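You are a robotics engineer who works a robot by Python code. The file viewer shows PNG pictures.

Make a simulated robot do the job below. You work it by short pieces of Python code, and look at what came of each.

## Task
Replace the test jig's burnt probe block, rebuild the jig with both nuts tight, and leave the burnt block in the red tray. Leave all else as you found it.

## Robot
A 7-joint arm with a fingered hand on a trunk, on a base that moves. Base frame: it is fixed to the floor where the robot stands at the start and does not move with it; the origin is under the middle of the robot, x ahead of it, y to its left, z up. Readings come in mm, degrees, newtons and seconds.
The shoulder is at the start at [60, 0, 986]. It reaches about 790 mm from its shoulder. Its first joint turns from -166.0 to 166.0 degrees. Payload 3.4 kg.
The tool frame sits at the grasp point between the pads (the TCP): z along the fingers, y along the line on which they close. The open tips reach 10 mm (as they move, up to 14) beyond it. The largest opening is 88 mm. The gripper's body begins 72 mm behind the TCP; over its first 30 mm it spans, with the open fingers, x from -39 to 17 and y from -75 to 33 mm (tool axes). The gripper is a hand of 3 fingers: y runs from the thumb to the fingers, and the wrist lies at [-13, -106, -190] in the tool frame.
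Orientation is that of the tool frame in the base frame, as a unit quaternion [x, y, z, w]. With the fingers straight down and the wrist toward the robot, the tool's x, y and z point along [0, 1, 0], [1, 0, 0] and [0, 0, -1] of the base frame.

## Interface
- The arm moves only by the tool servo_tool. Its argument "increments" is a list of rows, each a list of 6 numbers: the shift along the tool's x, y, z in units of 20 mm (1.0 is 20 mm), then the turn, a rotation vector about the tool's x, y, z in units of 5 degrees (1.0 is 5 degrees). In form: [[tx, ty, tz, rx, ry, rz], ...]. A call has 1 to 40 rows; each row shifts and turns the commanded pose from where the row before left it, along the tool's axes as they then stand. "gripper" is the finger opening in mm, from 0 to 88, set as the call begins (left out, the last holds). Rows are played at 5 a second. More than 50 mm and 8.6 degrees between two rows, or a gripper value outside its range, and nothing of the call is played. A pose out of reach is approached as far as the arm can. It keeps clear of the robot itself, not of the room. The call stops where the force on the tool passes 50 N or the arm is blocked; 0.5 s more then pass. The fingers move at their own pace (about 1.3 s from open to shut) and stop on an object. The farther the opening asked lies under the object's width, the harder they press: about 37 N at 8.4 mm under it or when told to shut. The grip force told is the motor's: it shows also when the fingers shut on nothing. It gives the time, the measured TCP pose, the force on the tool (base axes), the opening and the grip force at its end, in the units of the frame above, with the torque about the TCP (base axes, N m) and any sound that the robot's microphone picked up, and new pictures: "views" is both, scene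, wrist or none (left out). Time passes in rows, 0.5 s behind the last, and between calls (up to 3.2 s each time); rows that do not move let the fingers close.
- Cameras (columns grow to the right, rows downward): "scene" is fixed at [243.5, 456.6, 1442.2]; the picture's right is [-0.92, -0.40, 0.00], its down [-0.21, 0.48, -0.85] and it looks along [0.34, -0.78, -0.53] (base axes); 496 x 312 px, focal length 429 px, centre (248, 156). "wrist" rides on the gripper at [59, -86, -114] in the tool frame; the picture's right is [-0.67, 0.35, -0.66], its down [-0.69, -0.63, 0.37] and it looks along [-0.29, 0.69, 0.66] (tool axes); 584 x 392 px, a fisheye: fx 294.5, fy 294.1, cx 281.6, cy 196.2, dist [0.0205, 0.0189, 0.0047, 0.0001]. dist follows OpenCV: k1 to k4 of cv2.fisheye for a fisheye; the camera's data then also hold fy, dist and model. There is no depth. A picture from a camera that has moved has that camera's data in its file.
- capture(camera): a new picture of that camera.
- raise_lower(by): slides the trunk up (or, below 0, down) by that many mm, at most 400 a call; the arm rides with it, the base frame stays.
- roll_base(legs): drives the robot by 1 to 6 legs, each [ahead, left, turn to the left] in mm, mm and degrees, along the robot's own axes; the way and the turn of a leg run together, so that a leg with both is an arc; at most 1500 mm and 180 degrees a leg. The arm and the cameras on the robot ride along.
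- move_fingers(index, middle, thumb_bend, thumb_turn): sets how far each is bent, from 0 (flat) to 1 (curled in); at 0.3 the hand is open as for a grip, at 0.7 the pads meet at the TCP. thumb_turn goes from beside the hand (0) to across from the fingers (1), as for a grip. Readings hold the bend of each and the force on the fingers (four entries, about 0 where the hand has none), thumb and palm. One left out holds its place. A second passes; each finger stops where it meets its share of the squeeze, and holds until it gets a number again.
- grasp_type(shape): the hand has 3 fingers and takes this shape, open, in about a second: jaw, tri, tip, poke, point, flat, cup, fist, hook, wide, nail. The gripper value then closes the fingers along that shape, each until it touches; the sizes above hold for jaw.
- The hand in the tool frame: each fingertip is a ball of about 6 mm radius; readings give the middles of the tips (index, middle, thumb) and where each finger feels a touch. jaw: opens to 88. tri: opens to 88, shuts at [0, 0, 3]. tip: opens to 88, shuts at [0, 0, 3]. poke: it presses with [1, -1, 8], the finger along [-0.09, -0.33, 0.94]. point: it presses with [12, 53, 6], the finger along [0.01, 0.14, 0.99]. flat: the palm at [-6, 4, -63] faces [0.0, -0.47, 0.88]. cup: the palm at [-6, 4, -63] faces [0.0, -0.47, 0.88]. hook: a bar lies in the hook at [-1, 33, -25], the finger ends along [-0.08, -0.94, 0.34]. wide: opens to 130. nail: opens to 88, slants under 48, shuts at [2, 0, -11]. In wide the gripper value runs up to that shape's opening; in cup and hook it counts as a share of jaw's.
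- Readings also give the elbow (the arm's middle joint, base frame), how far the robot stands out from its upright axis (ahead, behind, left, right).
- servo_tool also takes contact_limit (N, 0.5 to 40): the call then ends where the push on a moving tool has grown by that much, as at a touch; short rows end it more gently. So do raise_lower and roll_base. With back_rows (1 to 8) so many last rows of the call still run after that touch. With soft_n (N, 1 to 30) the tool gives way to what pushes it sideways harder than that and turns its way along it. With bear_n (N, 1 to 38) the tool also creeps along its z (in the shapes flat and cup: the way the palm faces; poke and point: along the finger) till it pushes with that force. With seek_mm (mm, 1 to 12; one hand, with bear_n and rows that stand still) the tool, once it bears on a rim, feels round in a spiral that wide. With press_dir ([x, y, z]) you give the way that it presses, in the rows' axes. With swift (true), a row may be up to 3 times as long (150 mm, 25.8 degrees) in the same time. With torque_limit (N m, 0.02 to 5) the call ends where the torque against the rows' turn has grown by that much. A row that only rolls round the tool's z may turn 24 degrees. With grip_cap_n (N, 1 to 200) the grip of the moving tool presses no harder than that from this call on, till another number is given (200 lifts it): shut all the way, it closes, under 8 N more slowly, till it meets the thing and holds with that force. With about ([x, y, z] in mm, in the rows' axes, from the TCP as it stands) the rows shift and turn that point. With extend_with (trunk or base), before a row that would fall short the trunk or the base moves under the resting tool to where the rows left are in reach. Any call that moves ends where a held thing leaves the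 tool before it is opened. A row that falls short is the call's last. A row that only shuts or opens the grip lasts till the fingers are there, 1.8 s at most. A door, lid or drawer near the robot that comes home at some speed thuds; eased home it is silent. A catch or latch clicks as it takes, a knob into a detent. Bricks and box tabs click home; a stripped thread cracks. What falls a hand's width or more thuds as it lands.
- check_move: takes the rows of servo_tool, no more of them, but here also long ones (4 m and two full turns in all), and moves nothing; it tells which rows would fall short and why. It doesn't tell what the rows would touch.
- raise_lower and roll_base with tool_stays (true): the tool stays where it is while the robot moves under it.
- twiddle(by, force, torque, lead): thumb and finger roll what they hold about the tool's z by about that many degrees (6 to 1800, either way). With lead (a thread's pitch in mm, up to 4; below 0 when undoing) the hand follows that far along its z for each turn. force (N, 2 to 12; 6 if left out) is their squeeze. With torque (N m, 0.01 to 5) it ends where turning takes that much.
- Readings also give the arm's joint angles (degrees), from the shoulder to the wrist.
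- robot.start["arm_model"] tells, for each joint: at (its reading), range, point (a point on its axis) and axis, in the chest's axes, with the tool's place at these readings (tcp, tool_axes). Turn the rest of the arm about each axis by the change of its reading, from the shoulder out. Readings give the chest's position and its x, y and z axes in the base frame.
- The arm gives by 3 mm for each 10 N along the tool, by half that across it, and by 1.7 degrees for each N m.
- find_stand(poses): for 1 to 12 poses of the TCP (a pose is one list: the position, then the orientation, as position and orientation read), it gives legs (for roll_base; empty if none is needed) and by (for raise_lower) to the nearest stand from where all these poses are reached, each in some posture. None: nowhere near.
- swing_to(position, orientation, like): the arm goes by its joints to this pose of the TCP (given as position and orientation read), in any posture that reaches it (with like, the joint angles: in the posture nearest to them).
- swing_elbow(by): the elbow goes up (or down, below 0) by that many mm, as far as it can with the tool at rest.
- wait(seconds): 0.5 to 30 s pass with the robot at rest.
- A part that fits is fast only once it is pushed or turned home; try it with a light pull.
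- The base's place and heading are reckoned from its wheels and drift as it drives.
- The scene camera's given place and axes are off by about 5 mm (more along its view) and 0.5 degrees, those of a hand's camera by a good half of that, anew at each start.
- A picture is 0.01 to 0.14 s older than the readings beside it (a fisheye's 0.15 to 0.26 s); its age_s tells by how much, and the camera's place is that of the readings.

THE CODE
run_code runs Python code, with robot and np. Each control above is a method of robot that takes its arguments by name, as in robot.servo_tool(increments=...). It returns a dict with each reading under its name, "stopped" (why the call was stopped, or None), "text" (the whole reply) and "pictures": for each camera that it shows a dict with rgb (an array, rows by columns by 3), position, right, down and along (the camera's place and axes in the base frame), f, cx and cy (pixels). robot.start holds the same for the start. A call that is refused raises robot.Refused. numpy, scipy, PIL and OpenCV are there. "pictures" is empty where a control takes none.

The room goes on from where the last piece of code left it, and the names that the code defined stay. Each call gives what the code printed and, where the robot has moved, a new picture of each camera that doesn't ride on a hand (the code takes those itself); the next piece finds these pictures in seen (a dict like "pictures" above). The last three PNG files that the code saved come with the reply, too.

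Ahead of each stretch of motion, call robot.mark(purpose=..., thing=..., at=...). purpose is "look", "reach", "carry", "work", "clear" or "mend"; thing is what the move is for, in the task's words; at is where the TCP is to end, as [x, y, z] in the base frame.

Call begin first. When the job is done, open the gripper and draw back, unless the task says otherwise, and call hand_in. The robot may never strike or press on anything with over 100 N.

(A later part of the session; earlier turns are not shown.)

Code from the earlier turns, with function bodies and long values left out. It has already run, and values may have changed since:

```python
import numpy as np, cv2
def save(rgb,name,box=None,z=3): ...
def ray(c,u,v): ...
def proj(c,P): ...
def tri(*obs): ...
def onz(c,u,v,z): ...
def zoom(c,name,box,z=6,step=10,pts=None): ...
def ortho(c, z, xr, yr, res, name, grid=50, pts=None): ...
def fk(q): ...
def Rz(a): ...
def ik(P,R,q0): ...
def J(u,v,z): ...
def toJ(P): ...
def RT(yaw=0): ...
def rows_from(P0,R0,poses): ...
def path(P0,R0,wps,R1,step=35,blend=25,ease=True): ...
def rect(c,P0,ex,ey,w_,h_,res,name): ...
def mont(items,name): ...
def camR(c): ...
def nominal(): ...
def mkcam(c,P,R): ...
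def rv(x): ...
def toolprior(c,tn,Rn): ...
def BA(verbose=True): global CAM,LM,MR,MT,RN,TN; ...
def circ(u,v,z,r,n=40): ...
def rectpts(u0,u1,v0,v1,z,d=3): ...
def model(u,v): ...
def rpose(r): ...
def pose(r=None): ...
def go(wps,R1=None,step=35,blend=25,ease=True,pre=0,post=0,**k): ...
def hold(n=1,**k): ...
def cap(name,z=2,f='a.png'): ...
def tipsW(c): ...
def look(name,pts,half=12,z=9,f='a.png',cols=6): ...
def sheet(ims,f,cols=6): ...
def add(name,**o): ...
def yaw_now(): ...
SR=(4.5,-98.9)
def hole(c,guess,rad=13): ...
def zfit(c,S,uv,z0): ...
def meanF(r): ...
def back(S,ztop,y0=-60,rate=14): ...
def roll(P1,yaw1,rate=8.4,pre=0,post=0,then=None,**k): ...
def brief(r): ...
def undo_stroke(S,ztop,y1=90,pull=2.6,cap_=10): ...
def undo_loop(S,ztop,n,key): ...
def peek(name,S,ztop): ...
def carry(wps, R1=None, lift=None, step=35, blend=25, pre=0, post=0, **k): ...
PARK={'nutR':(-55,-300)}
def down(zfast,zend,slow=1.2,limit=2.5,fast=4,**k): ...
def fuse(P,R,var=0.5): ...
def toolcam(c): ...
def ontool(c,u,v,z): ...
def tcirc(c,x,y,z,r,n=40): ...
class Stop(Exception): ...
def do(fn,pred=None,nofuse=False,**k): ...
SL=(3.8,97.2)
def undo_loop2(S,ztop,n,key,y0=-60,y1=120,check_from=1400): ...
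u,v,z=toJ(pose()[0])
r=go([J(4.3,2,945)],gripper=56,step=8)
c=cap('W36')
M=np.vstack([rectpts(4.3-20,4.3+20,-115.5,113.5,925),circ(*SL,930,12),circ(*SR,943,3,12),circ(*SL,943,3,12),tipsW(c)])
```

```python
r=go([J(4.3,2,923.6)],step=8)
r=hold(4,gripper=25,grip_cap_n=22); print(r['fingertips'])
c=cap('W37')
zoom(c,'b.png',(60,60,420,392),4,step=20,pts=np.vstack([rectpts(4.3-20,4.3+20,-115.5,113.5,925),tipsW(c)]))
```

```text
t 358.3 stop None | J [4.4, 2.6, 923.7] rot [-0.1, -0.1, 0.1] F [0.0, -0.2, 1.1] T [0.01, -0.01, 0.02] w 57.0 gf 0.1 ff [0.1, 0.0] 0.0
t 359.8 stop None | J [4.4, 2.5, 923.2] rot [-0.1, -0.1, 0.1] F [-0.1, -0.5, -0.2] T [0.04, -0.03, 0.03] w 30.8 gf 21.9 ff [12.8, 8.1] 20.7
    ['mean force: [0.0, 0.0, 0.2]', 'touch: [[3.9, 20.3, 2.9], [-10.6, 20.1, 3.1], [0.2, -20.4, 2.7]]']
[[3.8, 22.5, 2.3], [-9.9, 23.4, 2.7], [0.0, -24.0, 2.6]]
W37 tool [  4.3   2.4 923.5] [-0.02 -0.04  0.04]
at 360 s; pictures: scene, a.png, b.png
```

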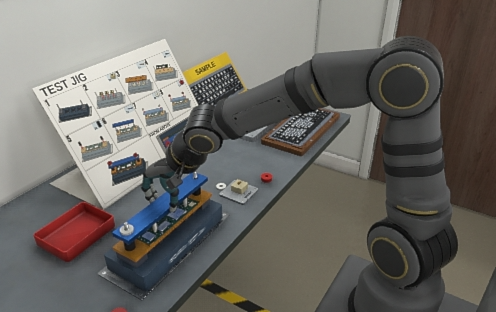

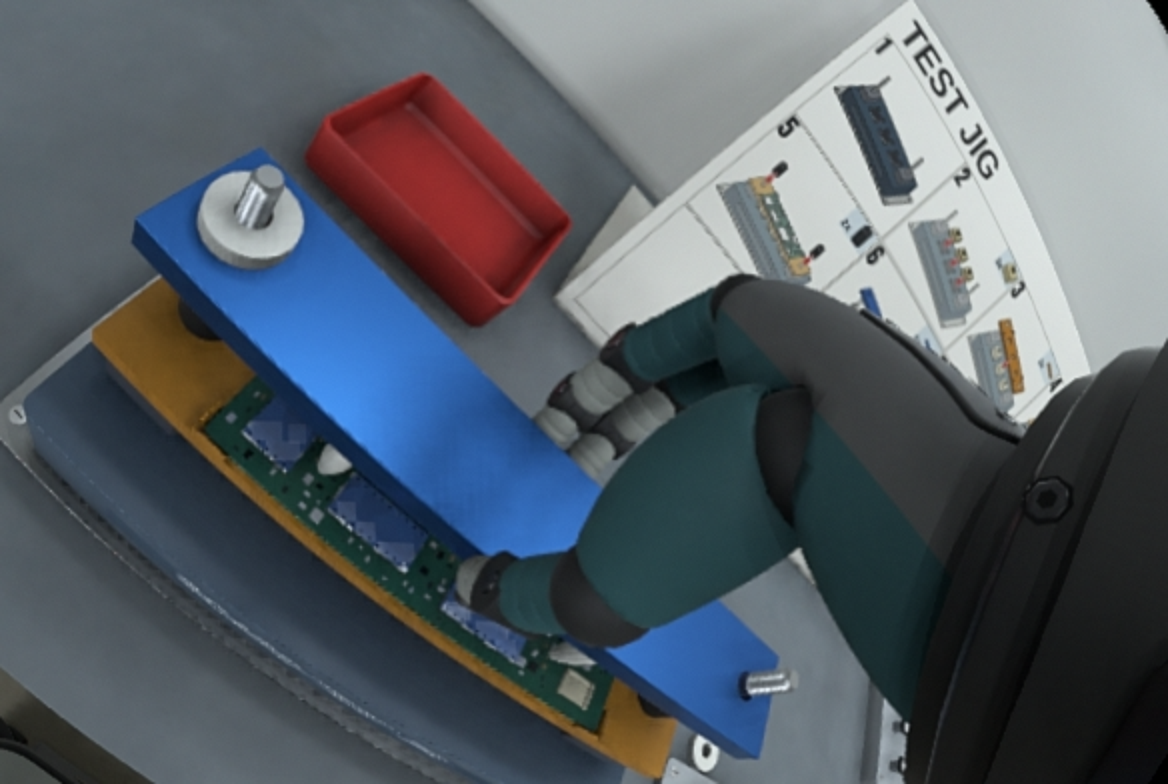

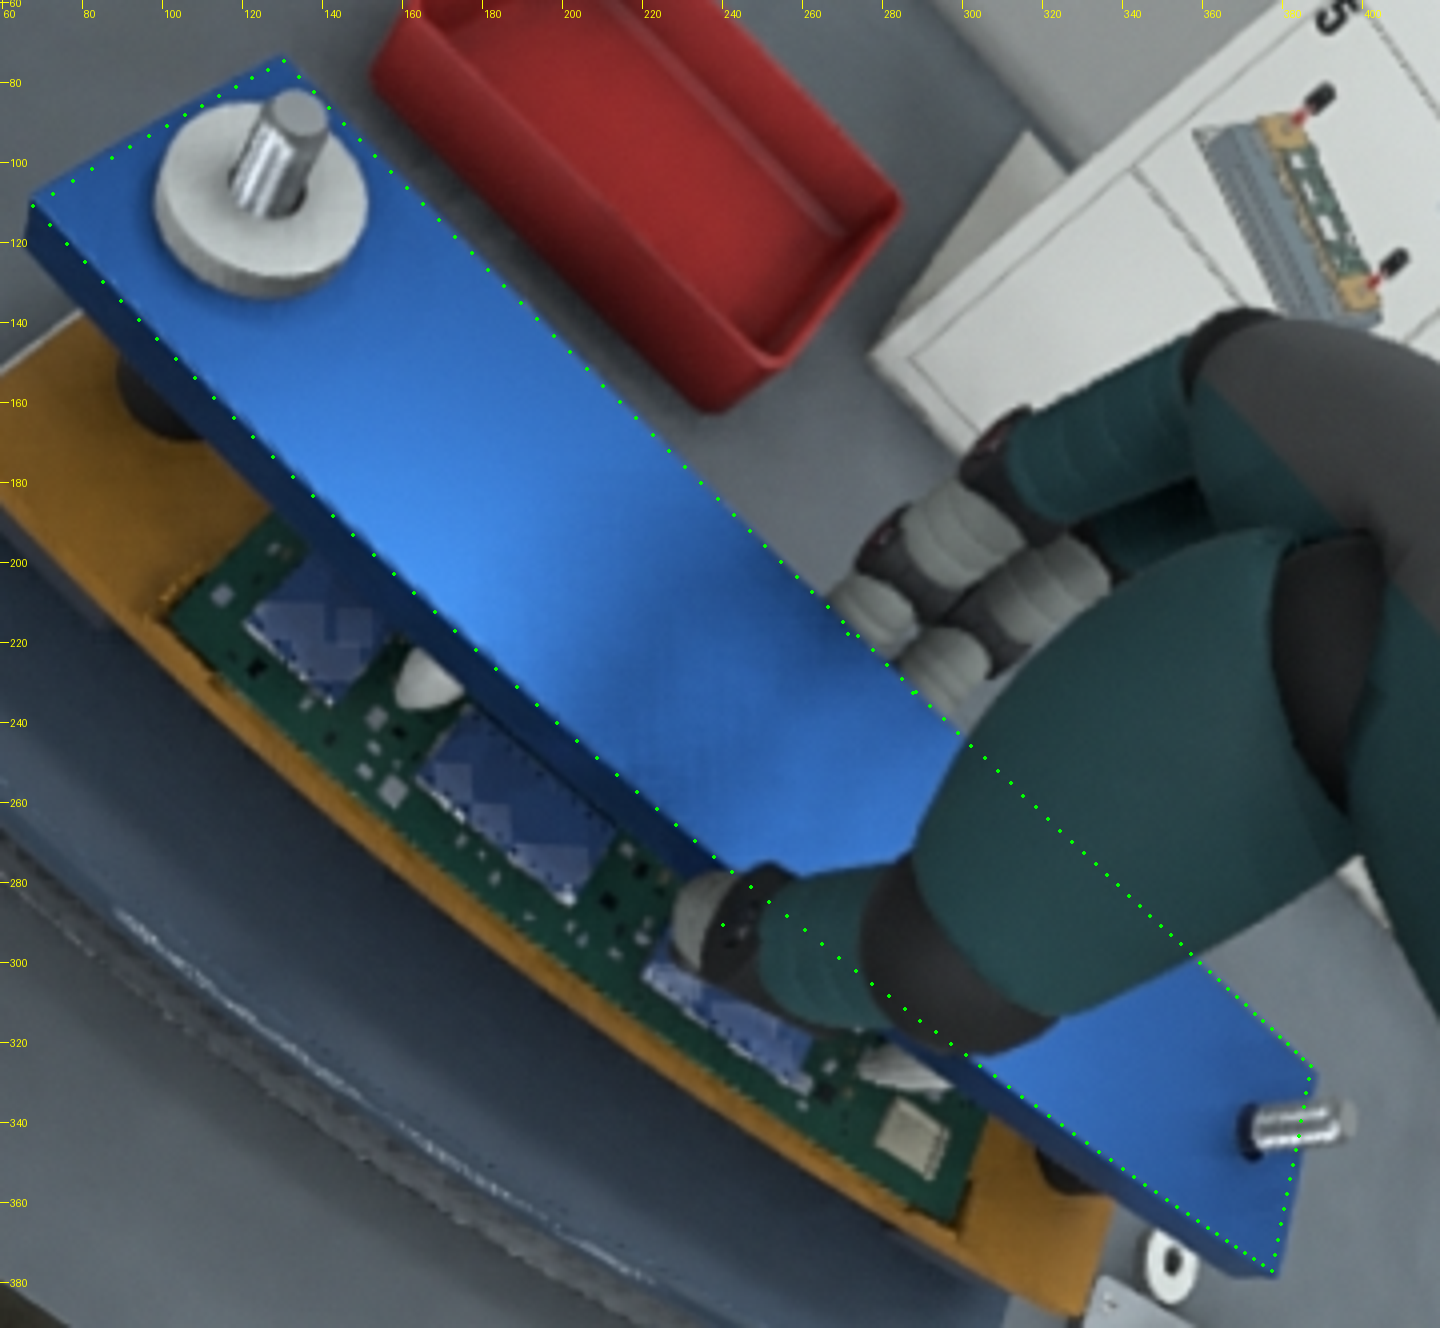

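```python
robot.mark(purpose='carry',thing="test jig's blue bar",at=J(55,275,855).round(1).tolist())
P,R=pose()
r=go([P+[0,0,30]],R1=R,step=4,contact_limit=7,post=2)
c=cap('W38')
def trect(c,x0,x1,y0,y1,z,d=3):
    xs=np.linspace(x0,x1,int(abs(x1-x0)/d)+2); ys=np.linspace(y0,y1,int(abs(y1-y0)/d)+2)
    Q=np.array([(x,y,z) for x in xs for y in (y0,y1)]+[(x,y,z) for y in ys for x in (x0,x1)]); return c['tool'][0]+Q@c['tool'][1].T
zoom(c,'b.png',(60,60,420,392),4,step=20,pts=np.vstack([trect(c,-117.9,111.1,-20,20,-1.5),circ(*SR,943,3,12),circ(*SL,943,3,12)]))
```

```text
t 362.5 stop None | J [4.4, 1.1, 953.6] rot [-0.1, -0.1, -0.0] F [0.1, -0.9, -2.6] T [0.0, 0.02, 0.02] w 30.2 gf 21.9 ff [13.2, 8.0] 21.3
    ['mean force: [-0.47, 0.11, -2.12]', 'touch: [[4.6, 20.0, 3.0], [-10.1, 19.6, 4.2], [0.1, -19.5, 2.8]]']
W38 tool [  4.4   1.8 953.4] [-0.02 -0.06  0.04]
at 363 s; pictures: scene, a.png, b.png
```

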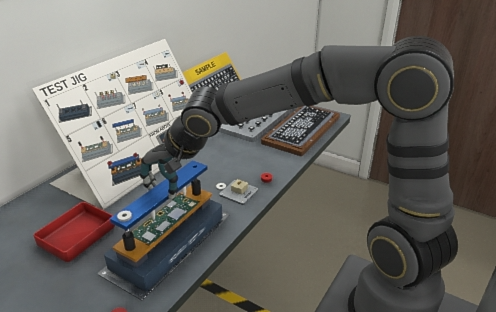

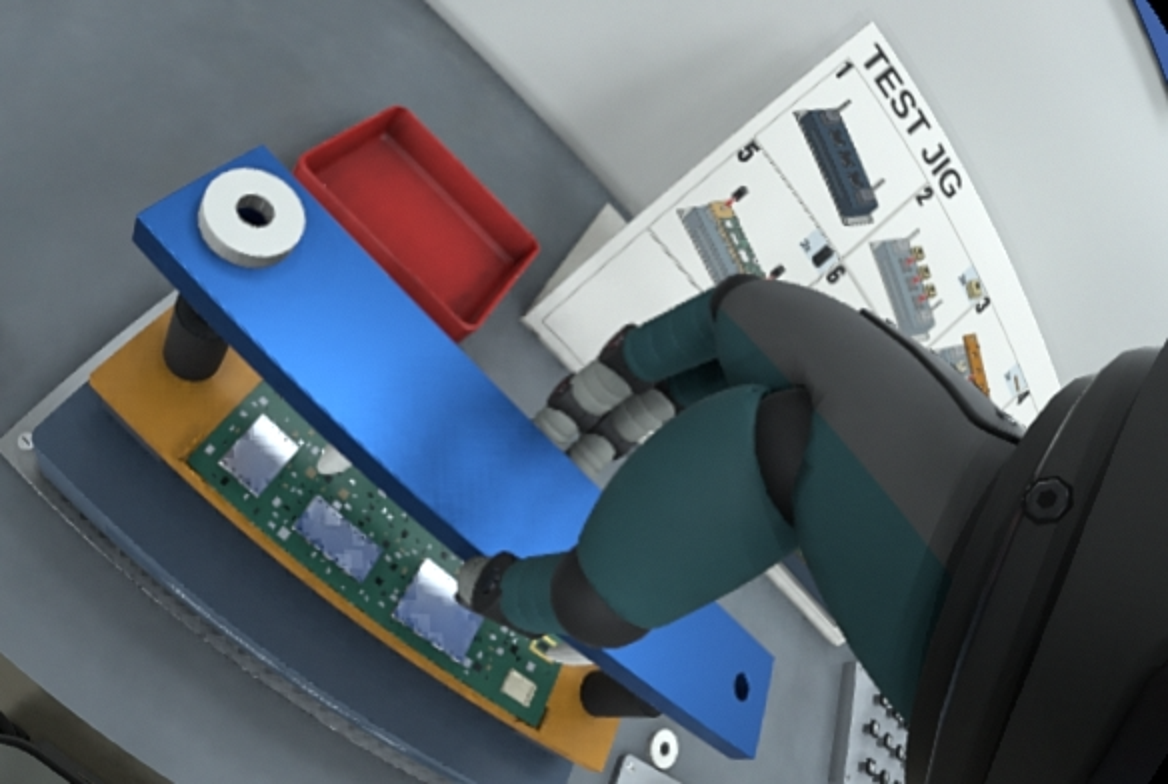

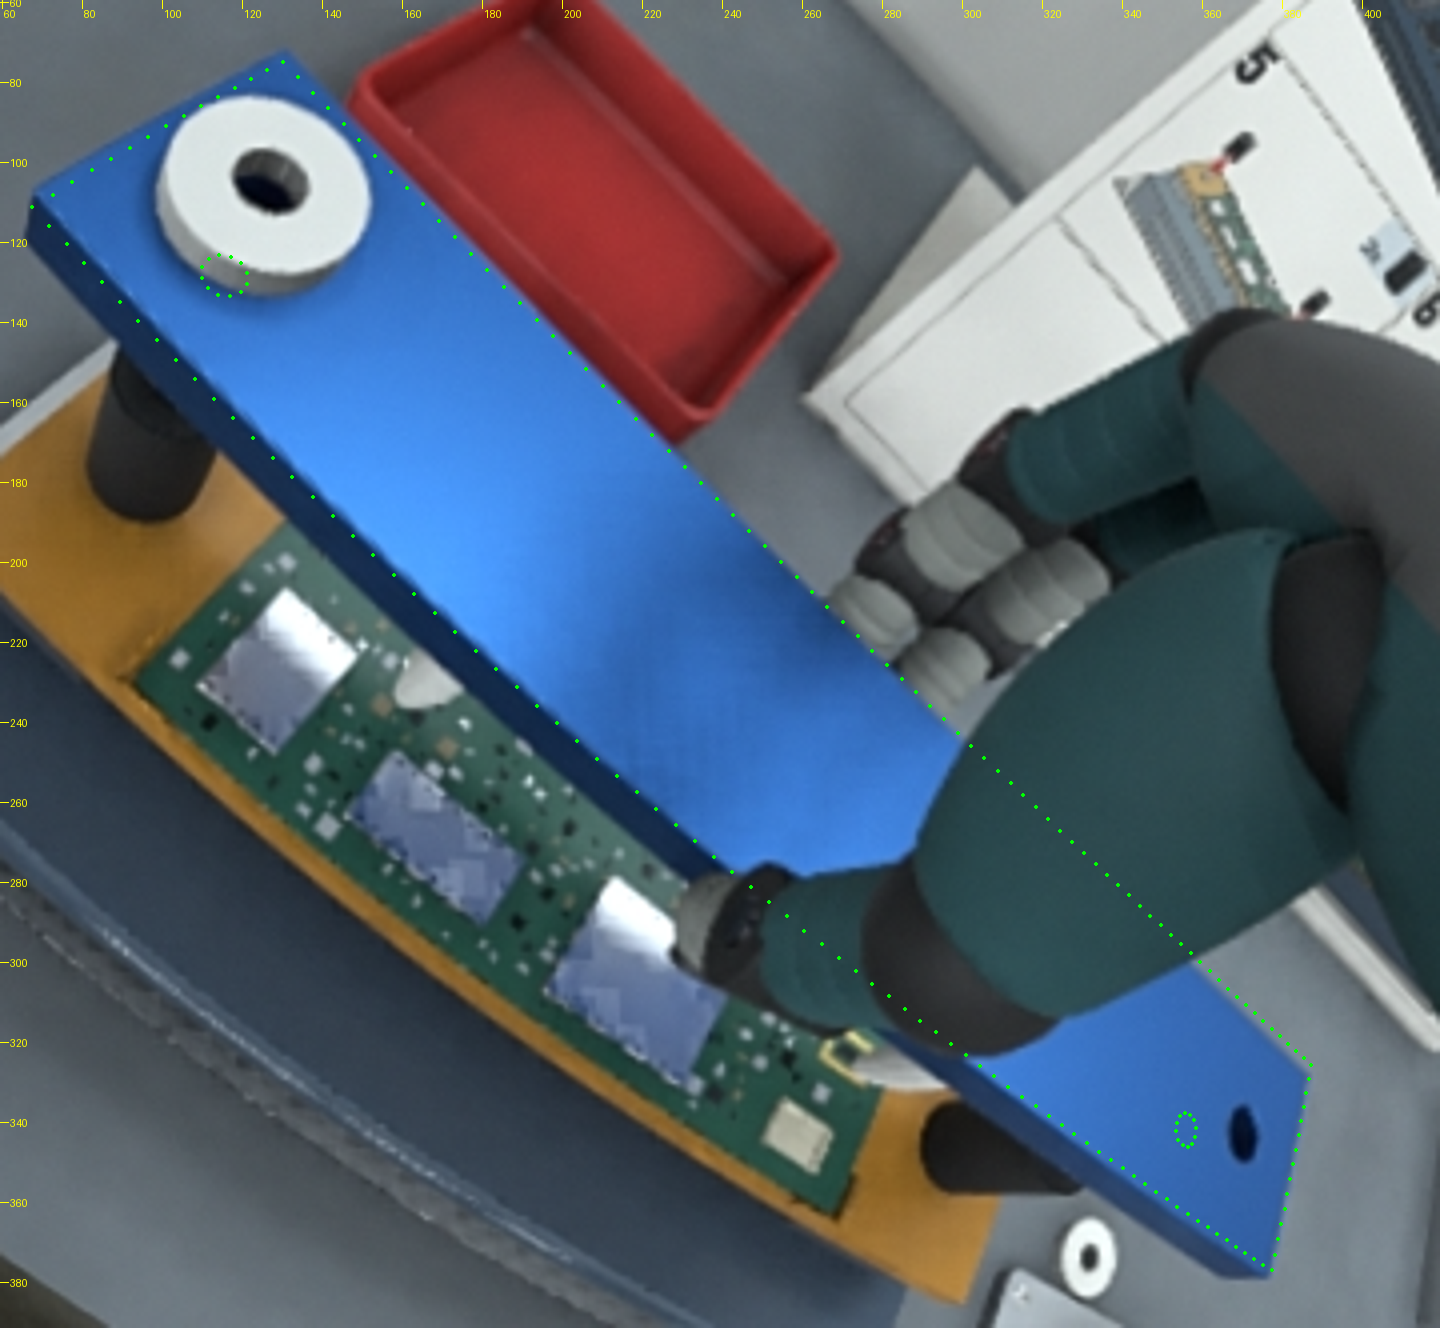

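```python
print(toJ(onz(CAM['W27'],290,42,820)),toJ(onz(CAM['W27'],110,5,820)),toJ(onz(CAM['W27'],5,200,820)))
assert toJ(onz(CAM['W27'],110,5,820))[1]>420
r=go([J(4.4,2,990),J(45,235,982),J(55,275,930),J(55,275,868)],step=24,blend=30)
c=cap('W39')
r=down(859,846,limit=2.0,slow=1.0)
print(r['joint angles'])
c=cap('W40')
zoom(c,'b.png',(60,60,420,392),4,step=20,pts=np.vstack([trect(c,-117.9,111.1,-20,20,-1.5)]))
```

```text
[409.7 448.5 820. ] [ 31.9 443.3 820. ] [-106.4  202.7  820. ]
t 367.7 stop None | J [55.4, 276.3, 867.9] rot [-0.1, 0.1, 0.1] F [0.4, 0.1, -2.3] T [-0.02, 0.0, 0.01] w 30.2 gf 22.3 ff [12.9, 7.7] 20.6
    ['touch: [[4.9, 18.5, 3.1], [-9.6, 19.0, 3.8], [0.6, -20.7, 2.5]]']
W39 tool [ 55.5 276.4 868.2] [-0.01  0.01  0.02]
t 370.6 stop stopped in row 12: the force on the tool changed by as much as was asked; the commanded pose now lies on the row's line, as far along as the tool got | J [56.9, 275.7, 853.9] rot [-0.2, 0.1, -0.0] F [0.3, -0.3, -2.3] T [0.02, -0.05, -0.01] w 30.2 gf 22.2 ff [12.6, 8.3] 21.0
    ['touch: [[4.4, 19.0, 3.1], [-8.7, 19.5, 3.6], [0.1, -21.0, 1.1]]', "stopped in row 12: the force on the tool changed by as much as was asked; the commanded pose now lies on the row's line, as far along as the tool got"]
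[-23.0, 50.5, 30.5, 67.1, -63.0, 51.1, 72.9]
W40 tool [ 55.7 276.1 853.7] [-0.05  0.01  0.01]
at 371 s; pictures: scene, a.png, b.png
```

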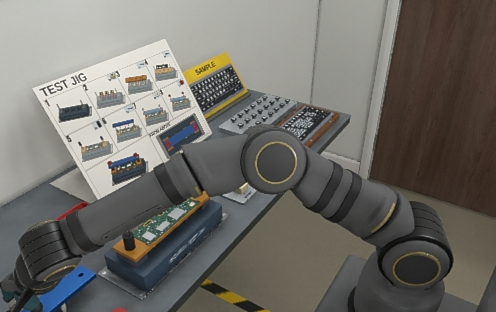

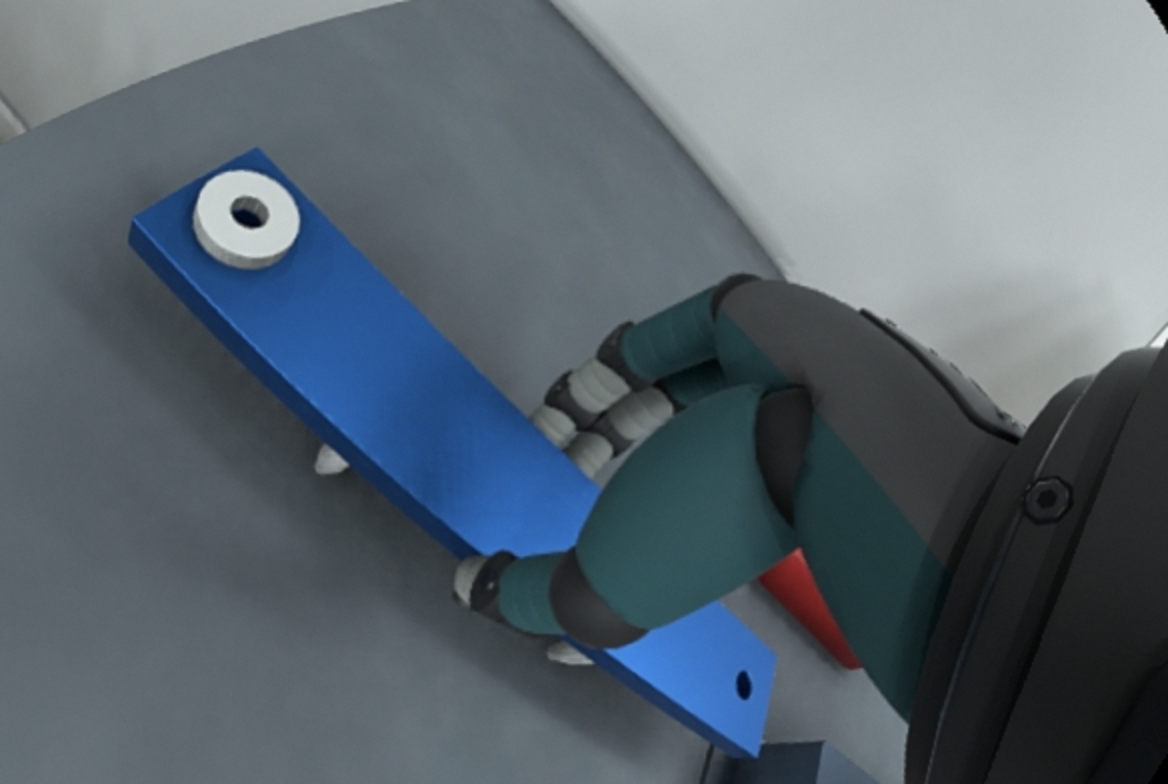

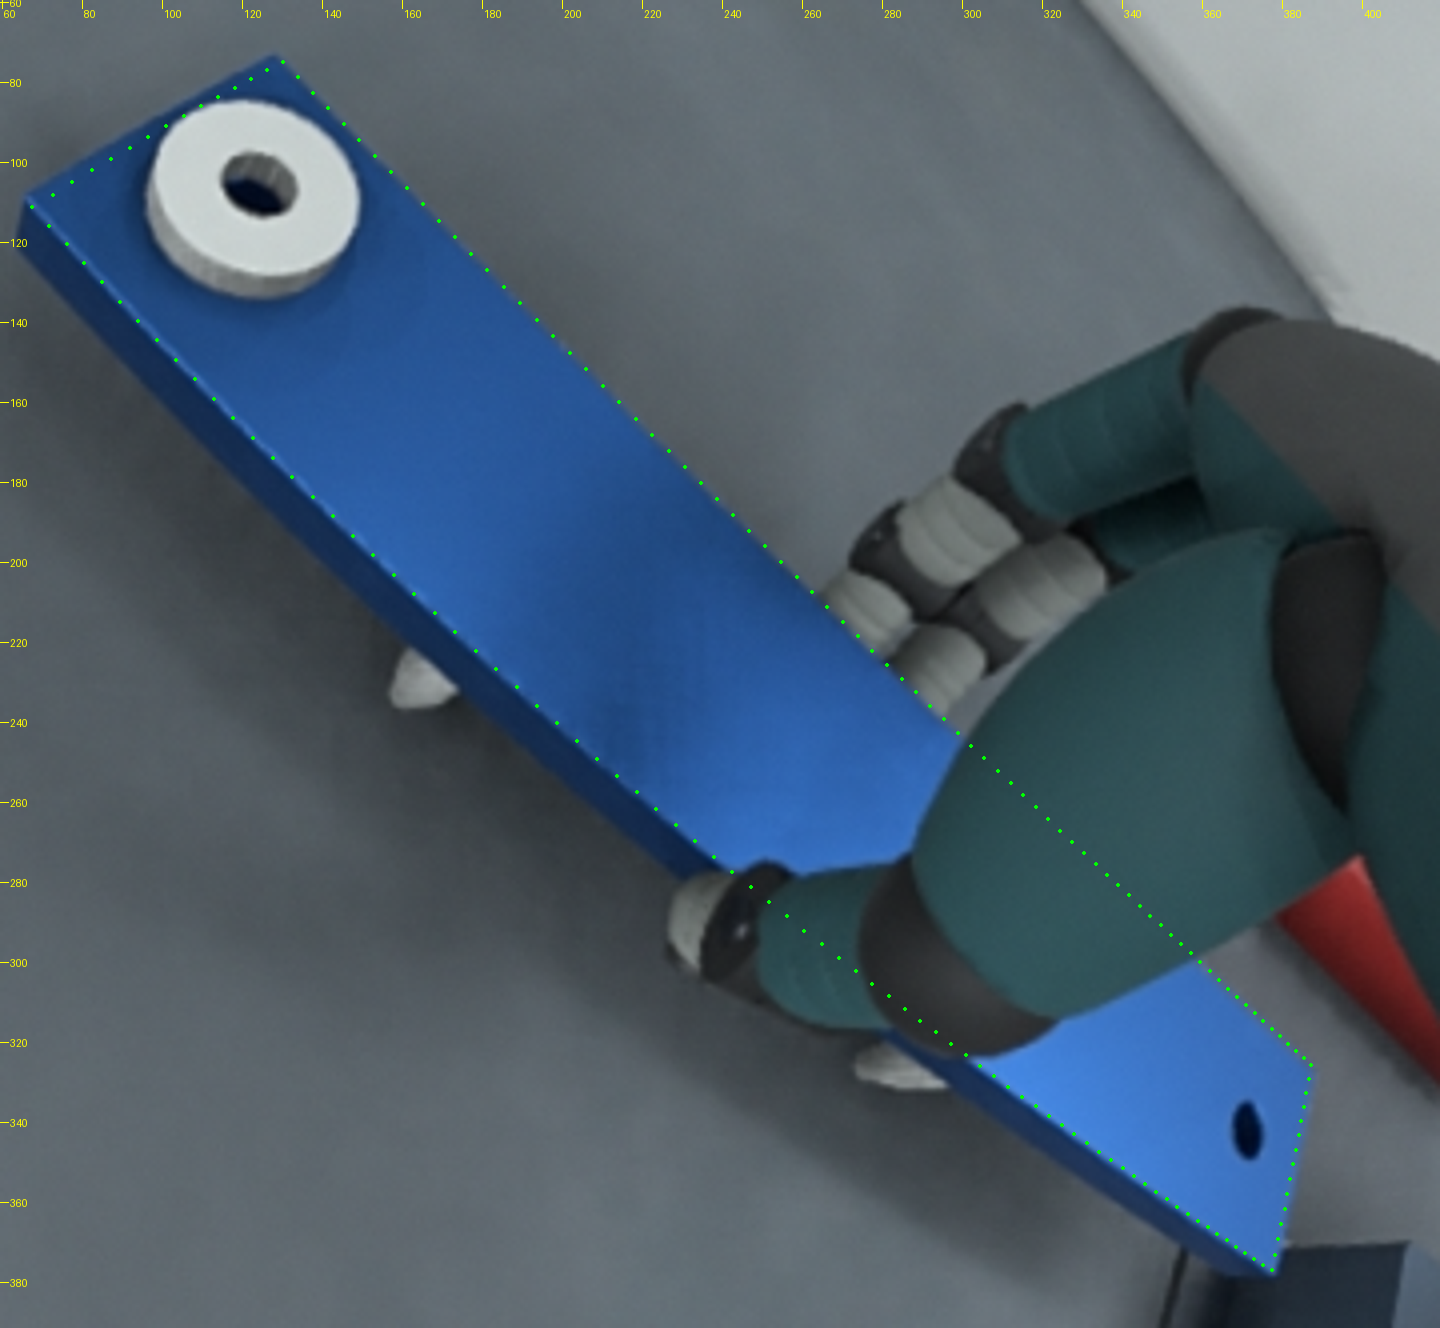

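```python
P,R=pose()
r=go([P+[0,0,-0.9]],R1=R,post=3)
```

```text
t 371.4 stop None | J [57.4, 275.8, 853.8] rot [-0.1, -0.1, -0.0] F [-0.7, -0.2, -1.1] T [-0.03, 0.02, 0.01] w 30.2 gf 22.1 ff [12.3, 8.2] 21.4
    ['mean force: [-0.65, -0.04, -1.07]', 'touch: [[4.2, 19.3, 2.7], [-8.3, 18.5, 3.0], [0.0, -20.7, 2.3]]']
at 371 s; pictures: scene
```

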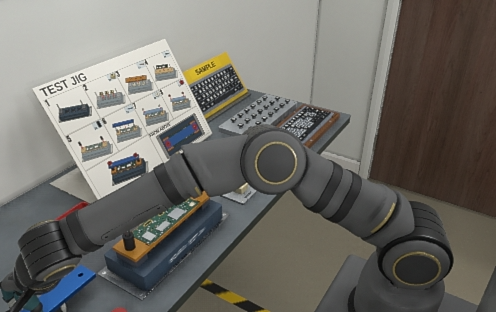

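```python
robot.mark(purpose='clear',thing="test jig's blue bar",at=J(55,276,853).round(1).tolist())
P,R=pose()
r=go([P+[0,0,-0.5]],R1=R)
r=hold(2,gripper=50)
c=cap('W41'); PARK['bar']=toJ(pose()[0]); print(PARK['bar'])
zoom(c,'b.png',(60,60,420,392),4,step=20,pts=np.vstack([trect(c,-117.9,111.1,-20,20,-1.5)]))
```

```text
t 371.9 stop None | J [57.1, 275.9, 853.6] rot [-0.1, -0.1, -0.0] F [0.3, -0.8, 0.1] T [0.0, -0.01, -0.01] w 30.2 gf 21.5 ff [13.0, 8.7] 21.1
    ['touch: [[5.7, 18.6, 3.2], [-8.9, 19.5, 2.6], [0.3, -21.2, 2.0]]']
t 373.3 stop None | J [55.0, 274.8, 852.3] rot [-0.1, -0.1, 0.1] F [-0.3, 0.2, -0.4] T [0.01, -0.02, 0.01] w 50.7 gf 0.0 ff [0.0, 0.0] 0.0
    ['mean force: [0.67, -0.3, 0.4]']
W41 tool [ 55.9 275.5 852.5] [-0.07 -0.04  0.01]
[ 55.9 275.5 852.5]
at 373 s; pictures: scene, a.png, b.png
```

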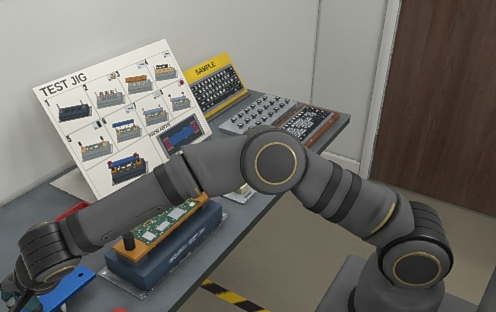

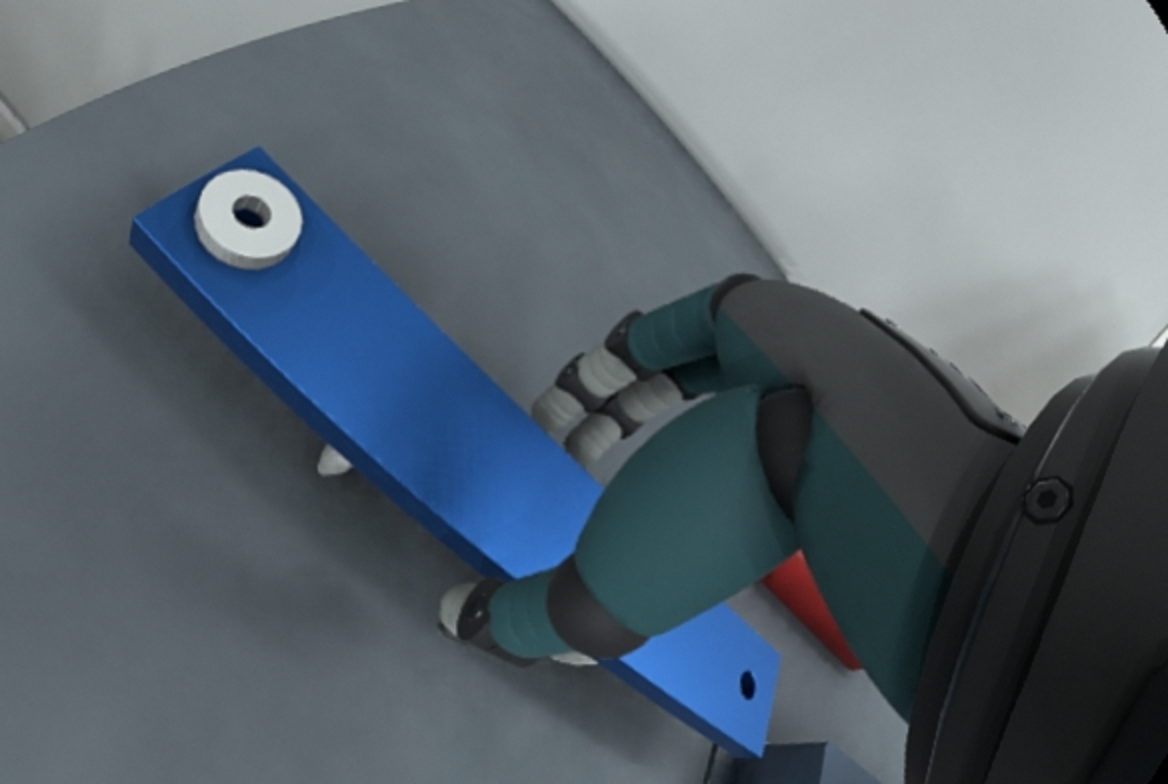

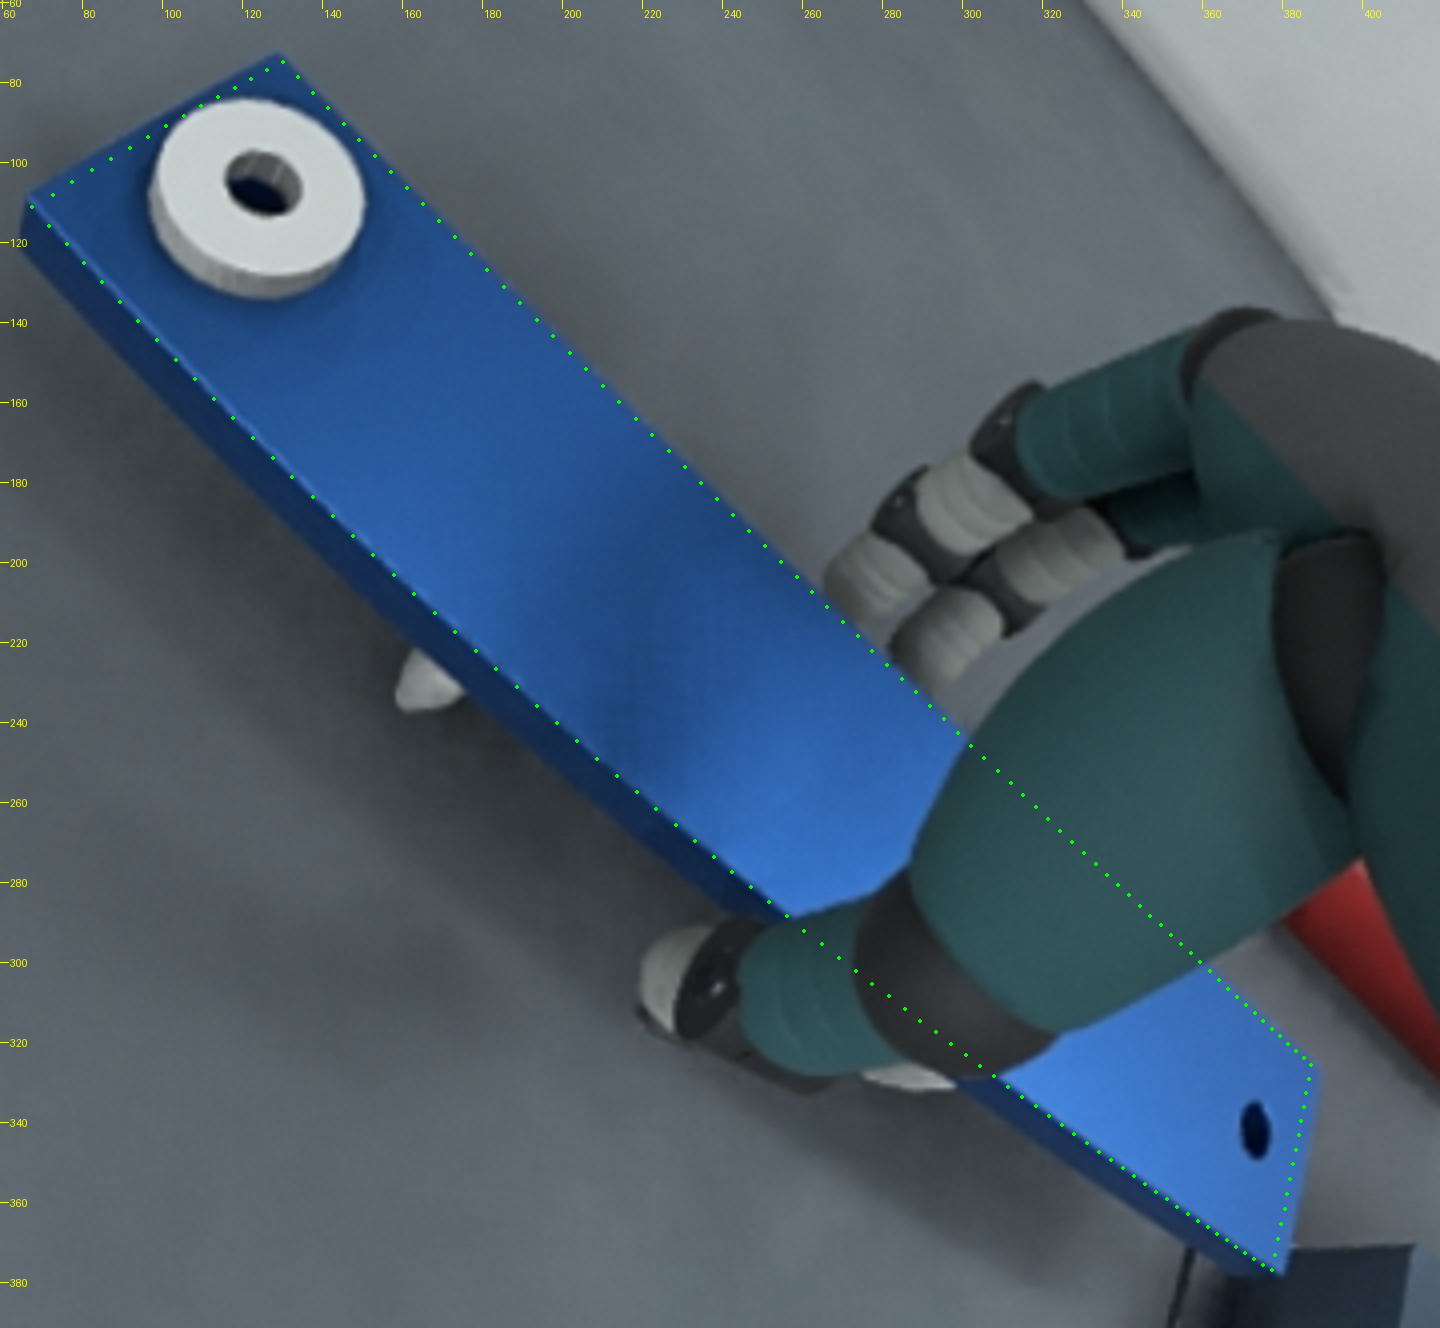

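```python
robot.mark(purpose='reach',thing="test jig's left spacer",at=J(4,99,911).round(1).tolist())
r=carry([J(45,245,935),J(4,125,975),J(4,99,970),J(4,99,940)],lift=16,step=32)
c=cap('W42')
zoom(c,'b.png',(165,205,295,330),8,pts=np.vstack([circ(*SL,917,9),circ(*SL,887,9),circ(*SL,943,3,12),tipsW(c)]))
```

```text
t 377.2 stop None | J [4.5, 99.4, 939.9] rot [-0.1, -0.1, 0.1] F [-0.2, 0.4, -0.3] T [-0.02, 0.03, 0.0] w 50.7 gf 0.0 ff [0.0, 0.0] 0.0
W42 tool [  4.5  99.7 939.7] [-0.01 -0.02  0.02]
at 377 s; pictures: scene, a.png, b.png
```

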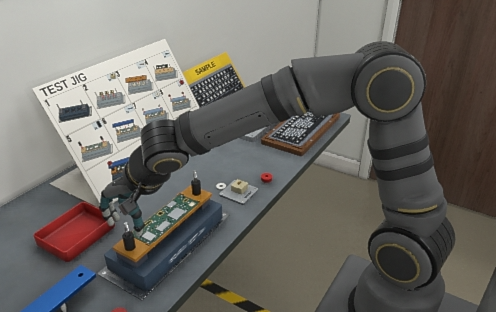

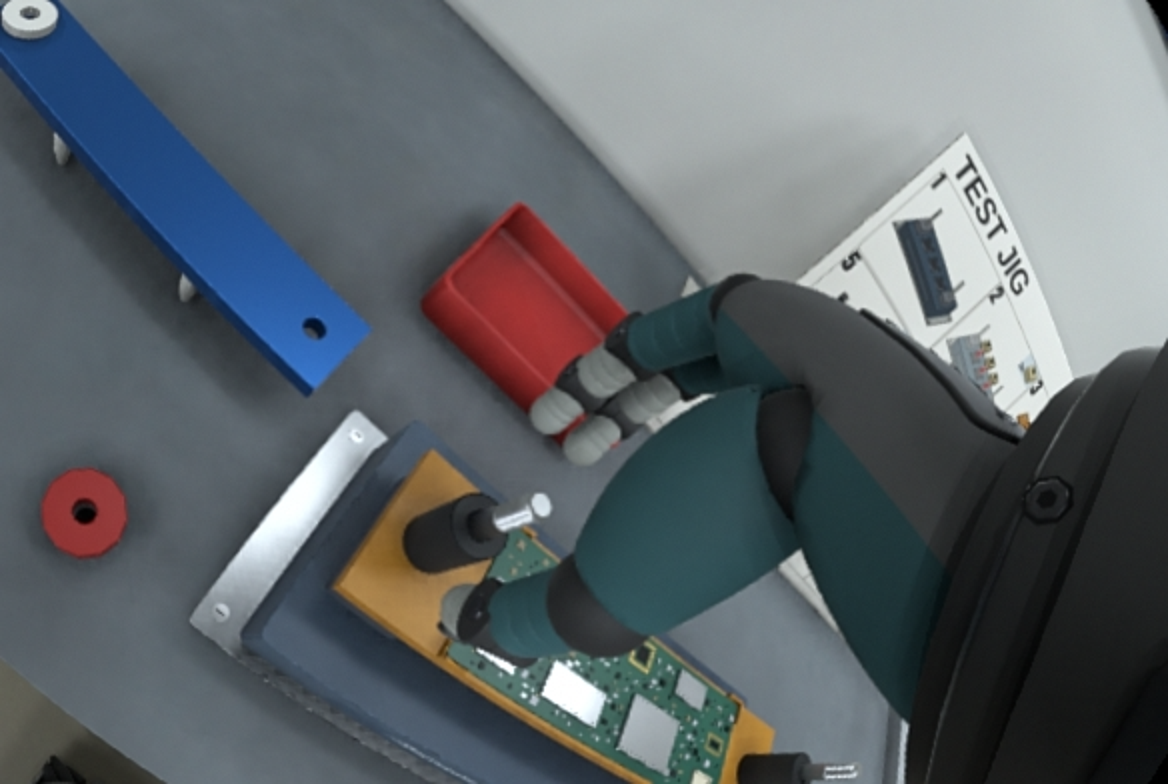

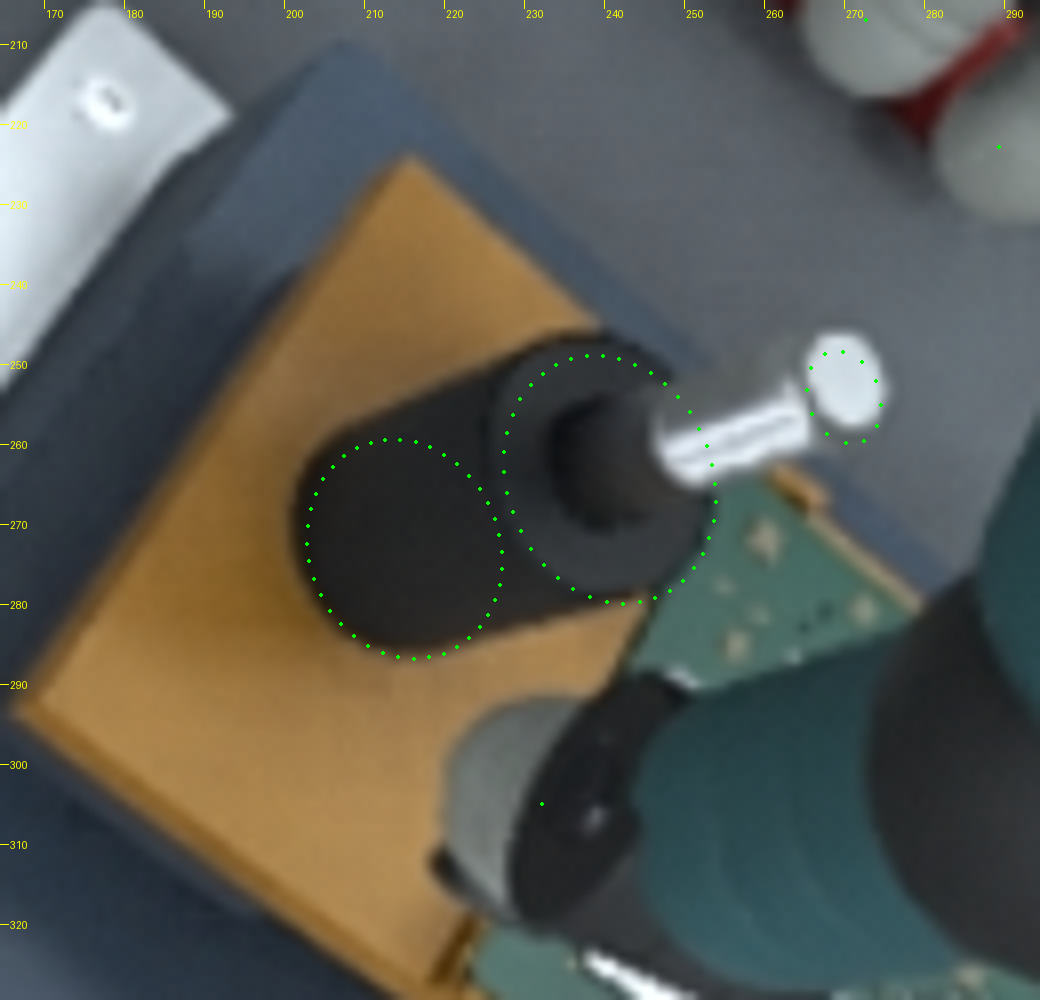

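```python
r=go([J(4.3,99.7,911)],gripper=34,step=10)
r=hold(3,gripper=5,grip_cap_n=10); print(r['fingertips'])
c=cap('W43')
zoom(c,'b.png',(205,195,335,310),8,pts=np.vstack([circ(4.2,98.2,917,9.5),circ(4.2,98.2,887,9.5),circ(4.4,98.2,943,3,12),tipsW(c)]))
```

```text
t 378.6 stop None | J [4.0, 100.1, 910.9] rot [-0.1, -0.1, 0.1] F [-0.4, 0.4, 0.2] T [0.0, -0.02, 0.0] w 31.7 gf 0.1 ff [0.0, 0.0] 0.0
t 380.0 stop None | J [4.8, 100.0, 910.6] rot [-0.1, -0.1, 0.1] F [-1.2, 0.4, 0.1] T [0.03, -0.01, 0.0] w 18.8 gf 6.7 ff [2.3, 1.1] 4.5
    ['mean force: [-0.84, 0.44, 0.05]', 'touch: [[3.2, 8.0, 1.3], [-7.4, 9.3, 1.1], [-1.0, -9.1, 2.2]]']
[[4.3, 13.3, 1.6], [-9.2, 13.3, 1.8], [-0.4, -12.8, 2.3]]
W43 tool [  4.   99.6 910.8] [-0.02 -0.03  0.03]
at 380 s; pictures: scene, a.png, b.png
```

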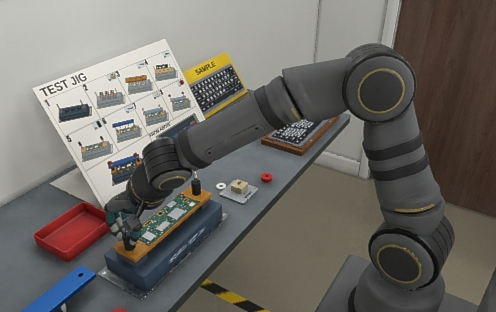

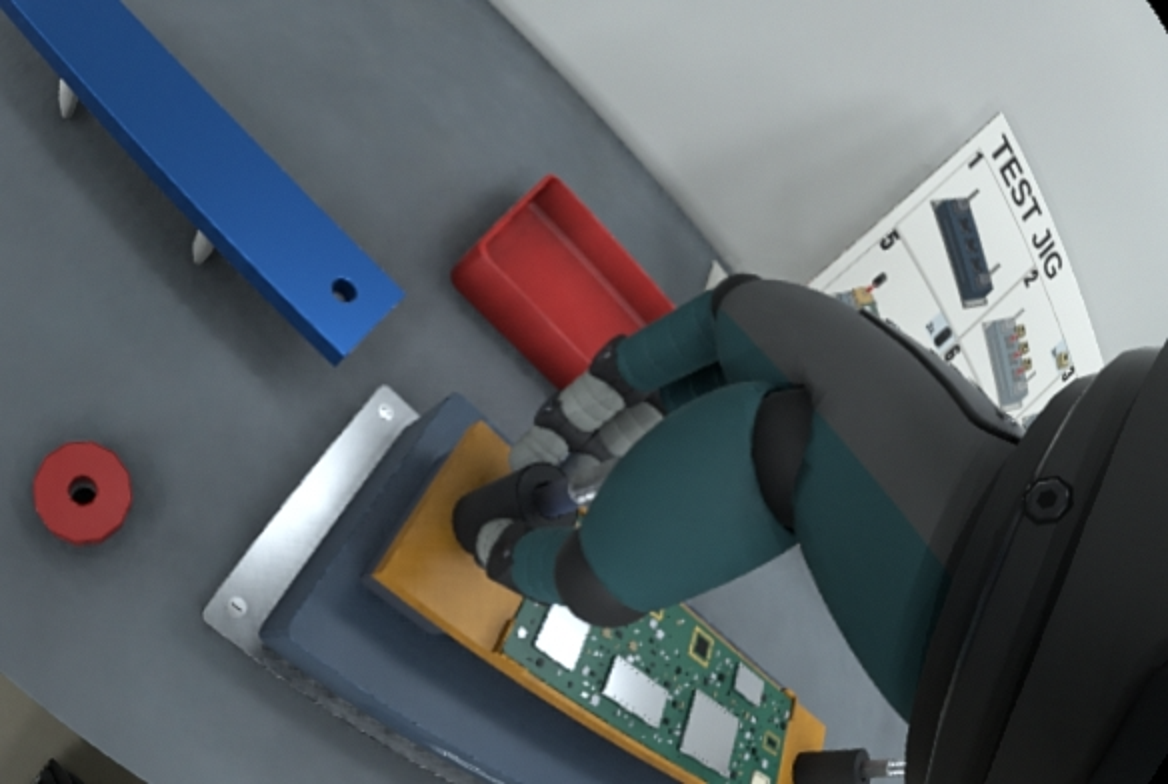

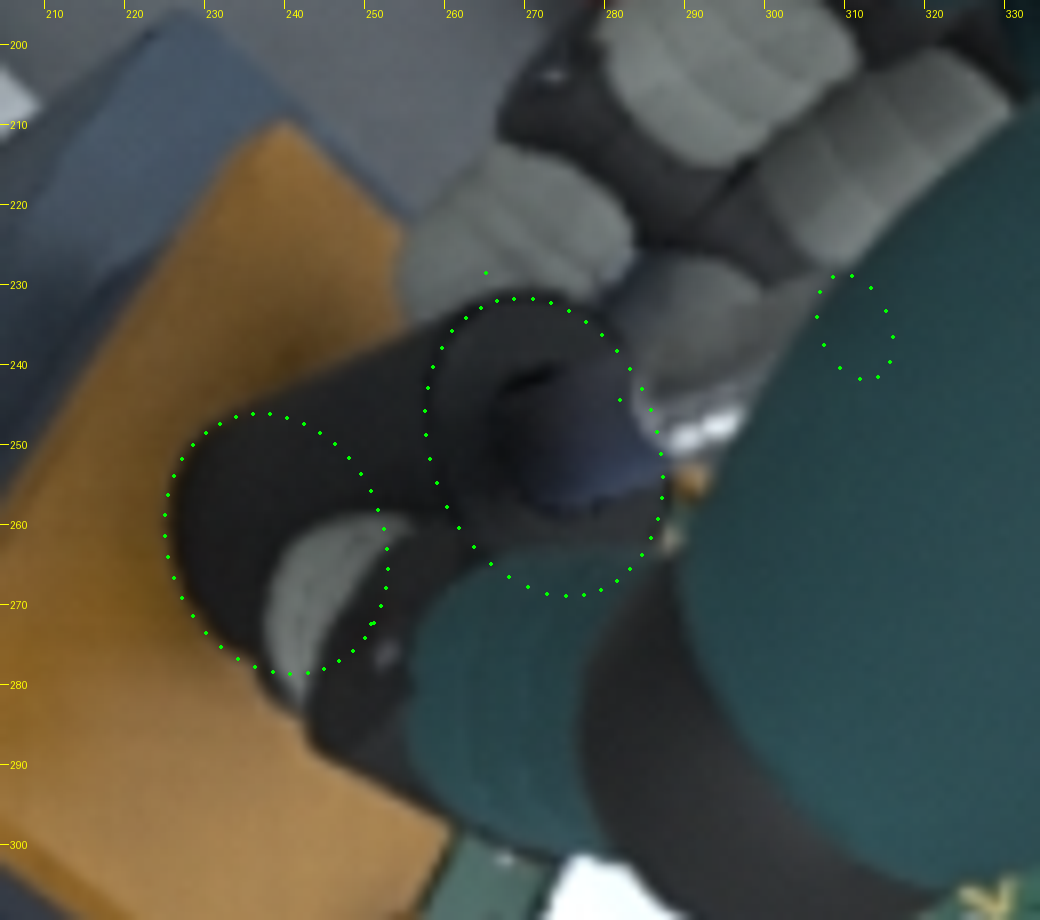

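```python
robot.mark(purpose='carry',thing="test jig's left spacer",at=J(-50,240,844).round(1).tolist())
P,R=pose()
r=go([P+[0,0,62]],R1=R,pre=2,step=5,contact_limit=6); print(r['fingertips'])
c=cap('W44')
zoom(c,'b.png',(185,195,315,310),8,pts=np.vstack([tcirc(c,-1.4,0.2,-6.2,9.5),tcirc(c,-1.4,0.2,23.8,9.5),circ(4.4,98.2,943,3,12)]))
```

```text
t 383.9 stop None | J [3.5, 100.0, 971.8] rot [-0.1, -0.1, -0.0] F [-0.4, -0.5, 0.2] T [-0.01, 0.0, -0.01] w 18.7 gf 6.6 ff [2.4, 1.9] 3.9
    ['touch: [[2.9, 9.0, 1.9], [-7.1, 8.8, 3.1], [-2.2, -8.9, 2.3]]']
[[4.3, 13.3, 1.6], [-9.1, 13.0, 3.0], [-0.4, -12.8, 2.3]]
W44 tool [  3.8  99.6 972.8] [-0.02 -0.04  0.03]
at 384 s; pictures: scene, a.png, b.png
```

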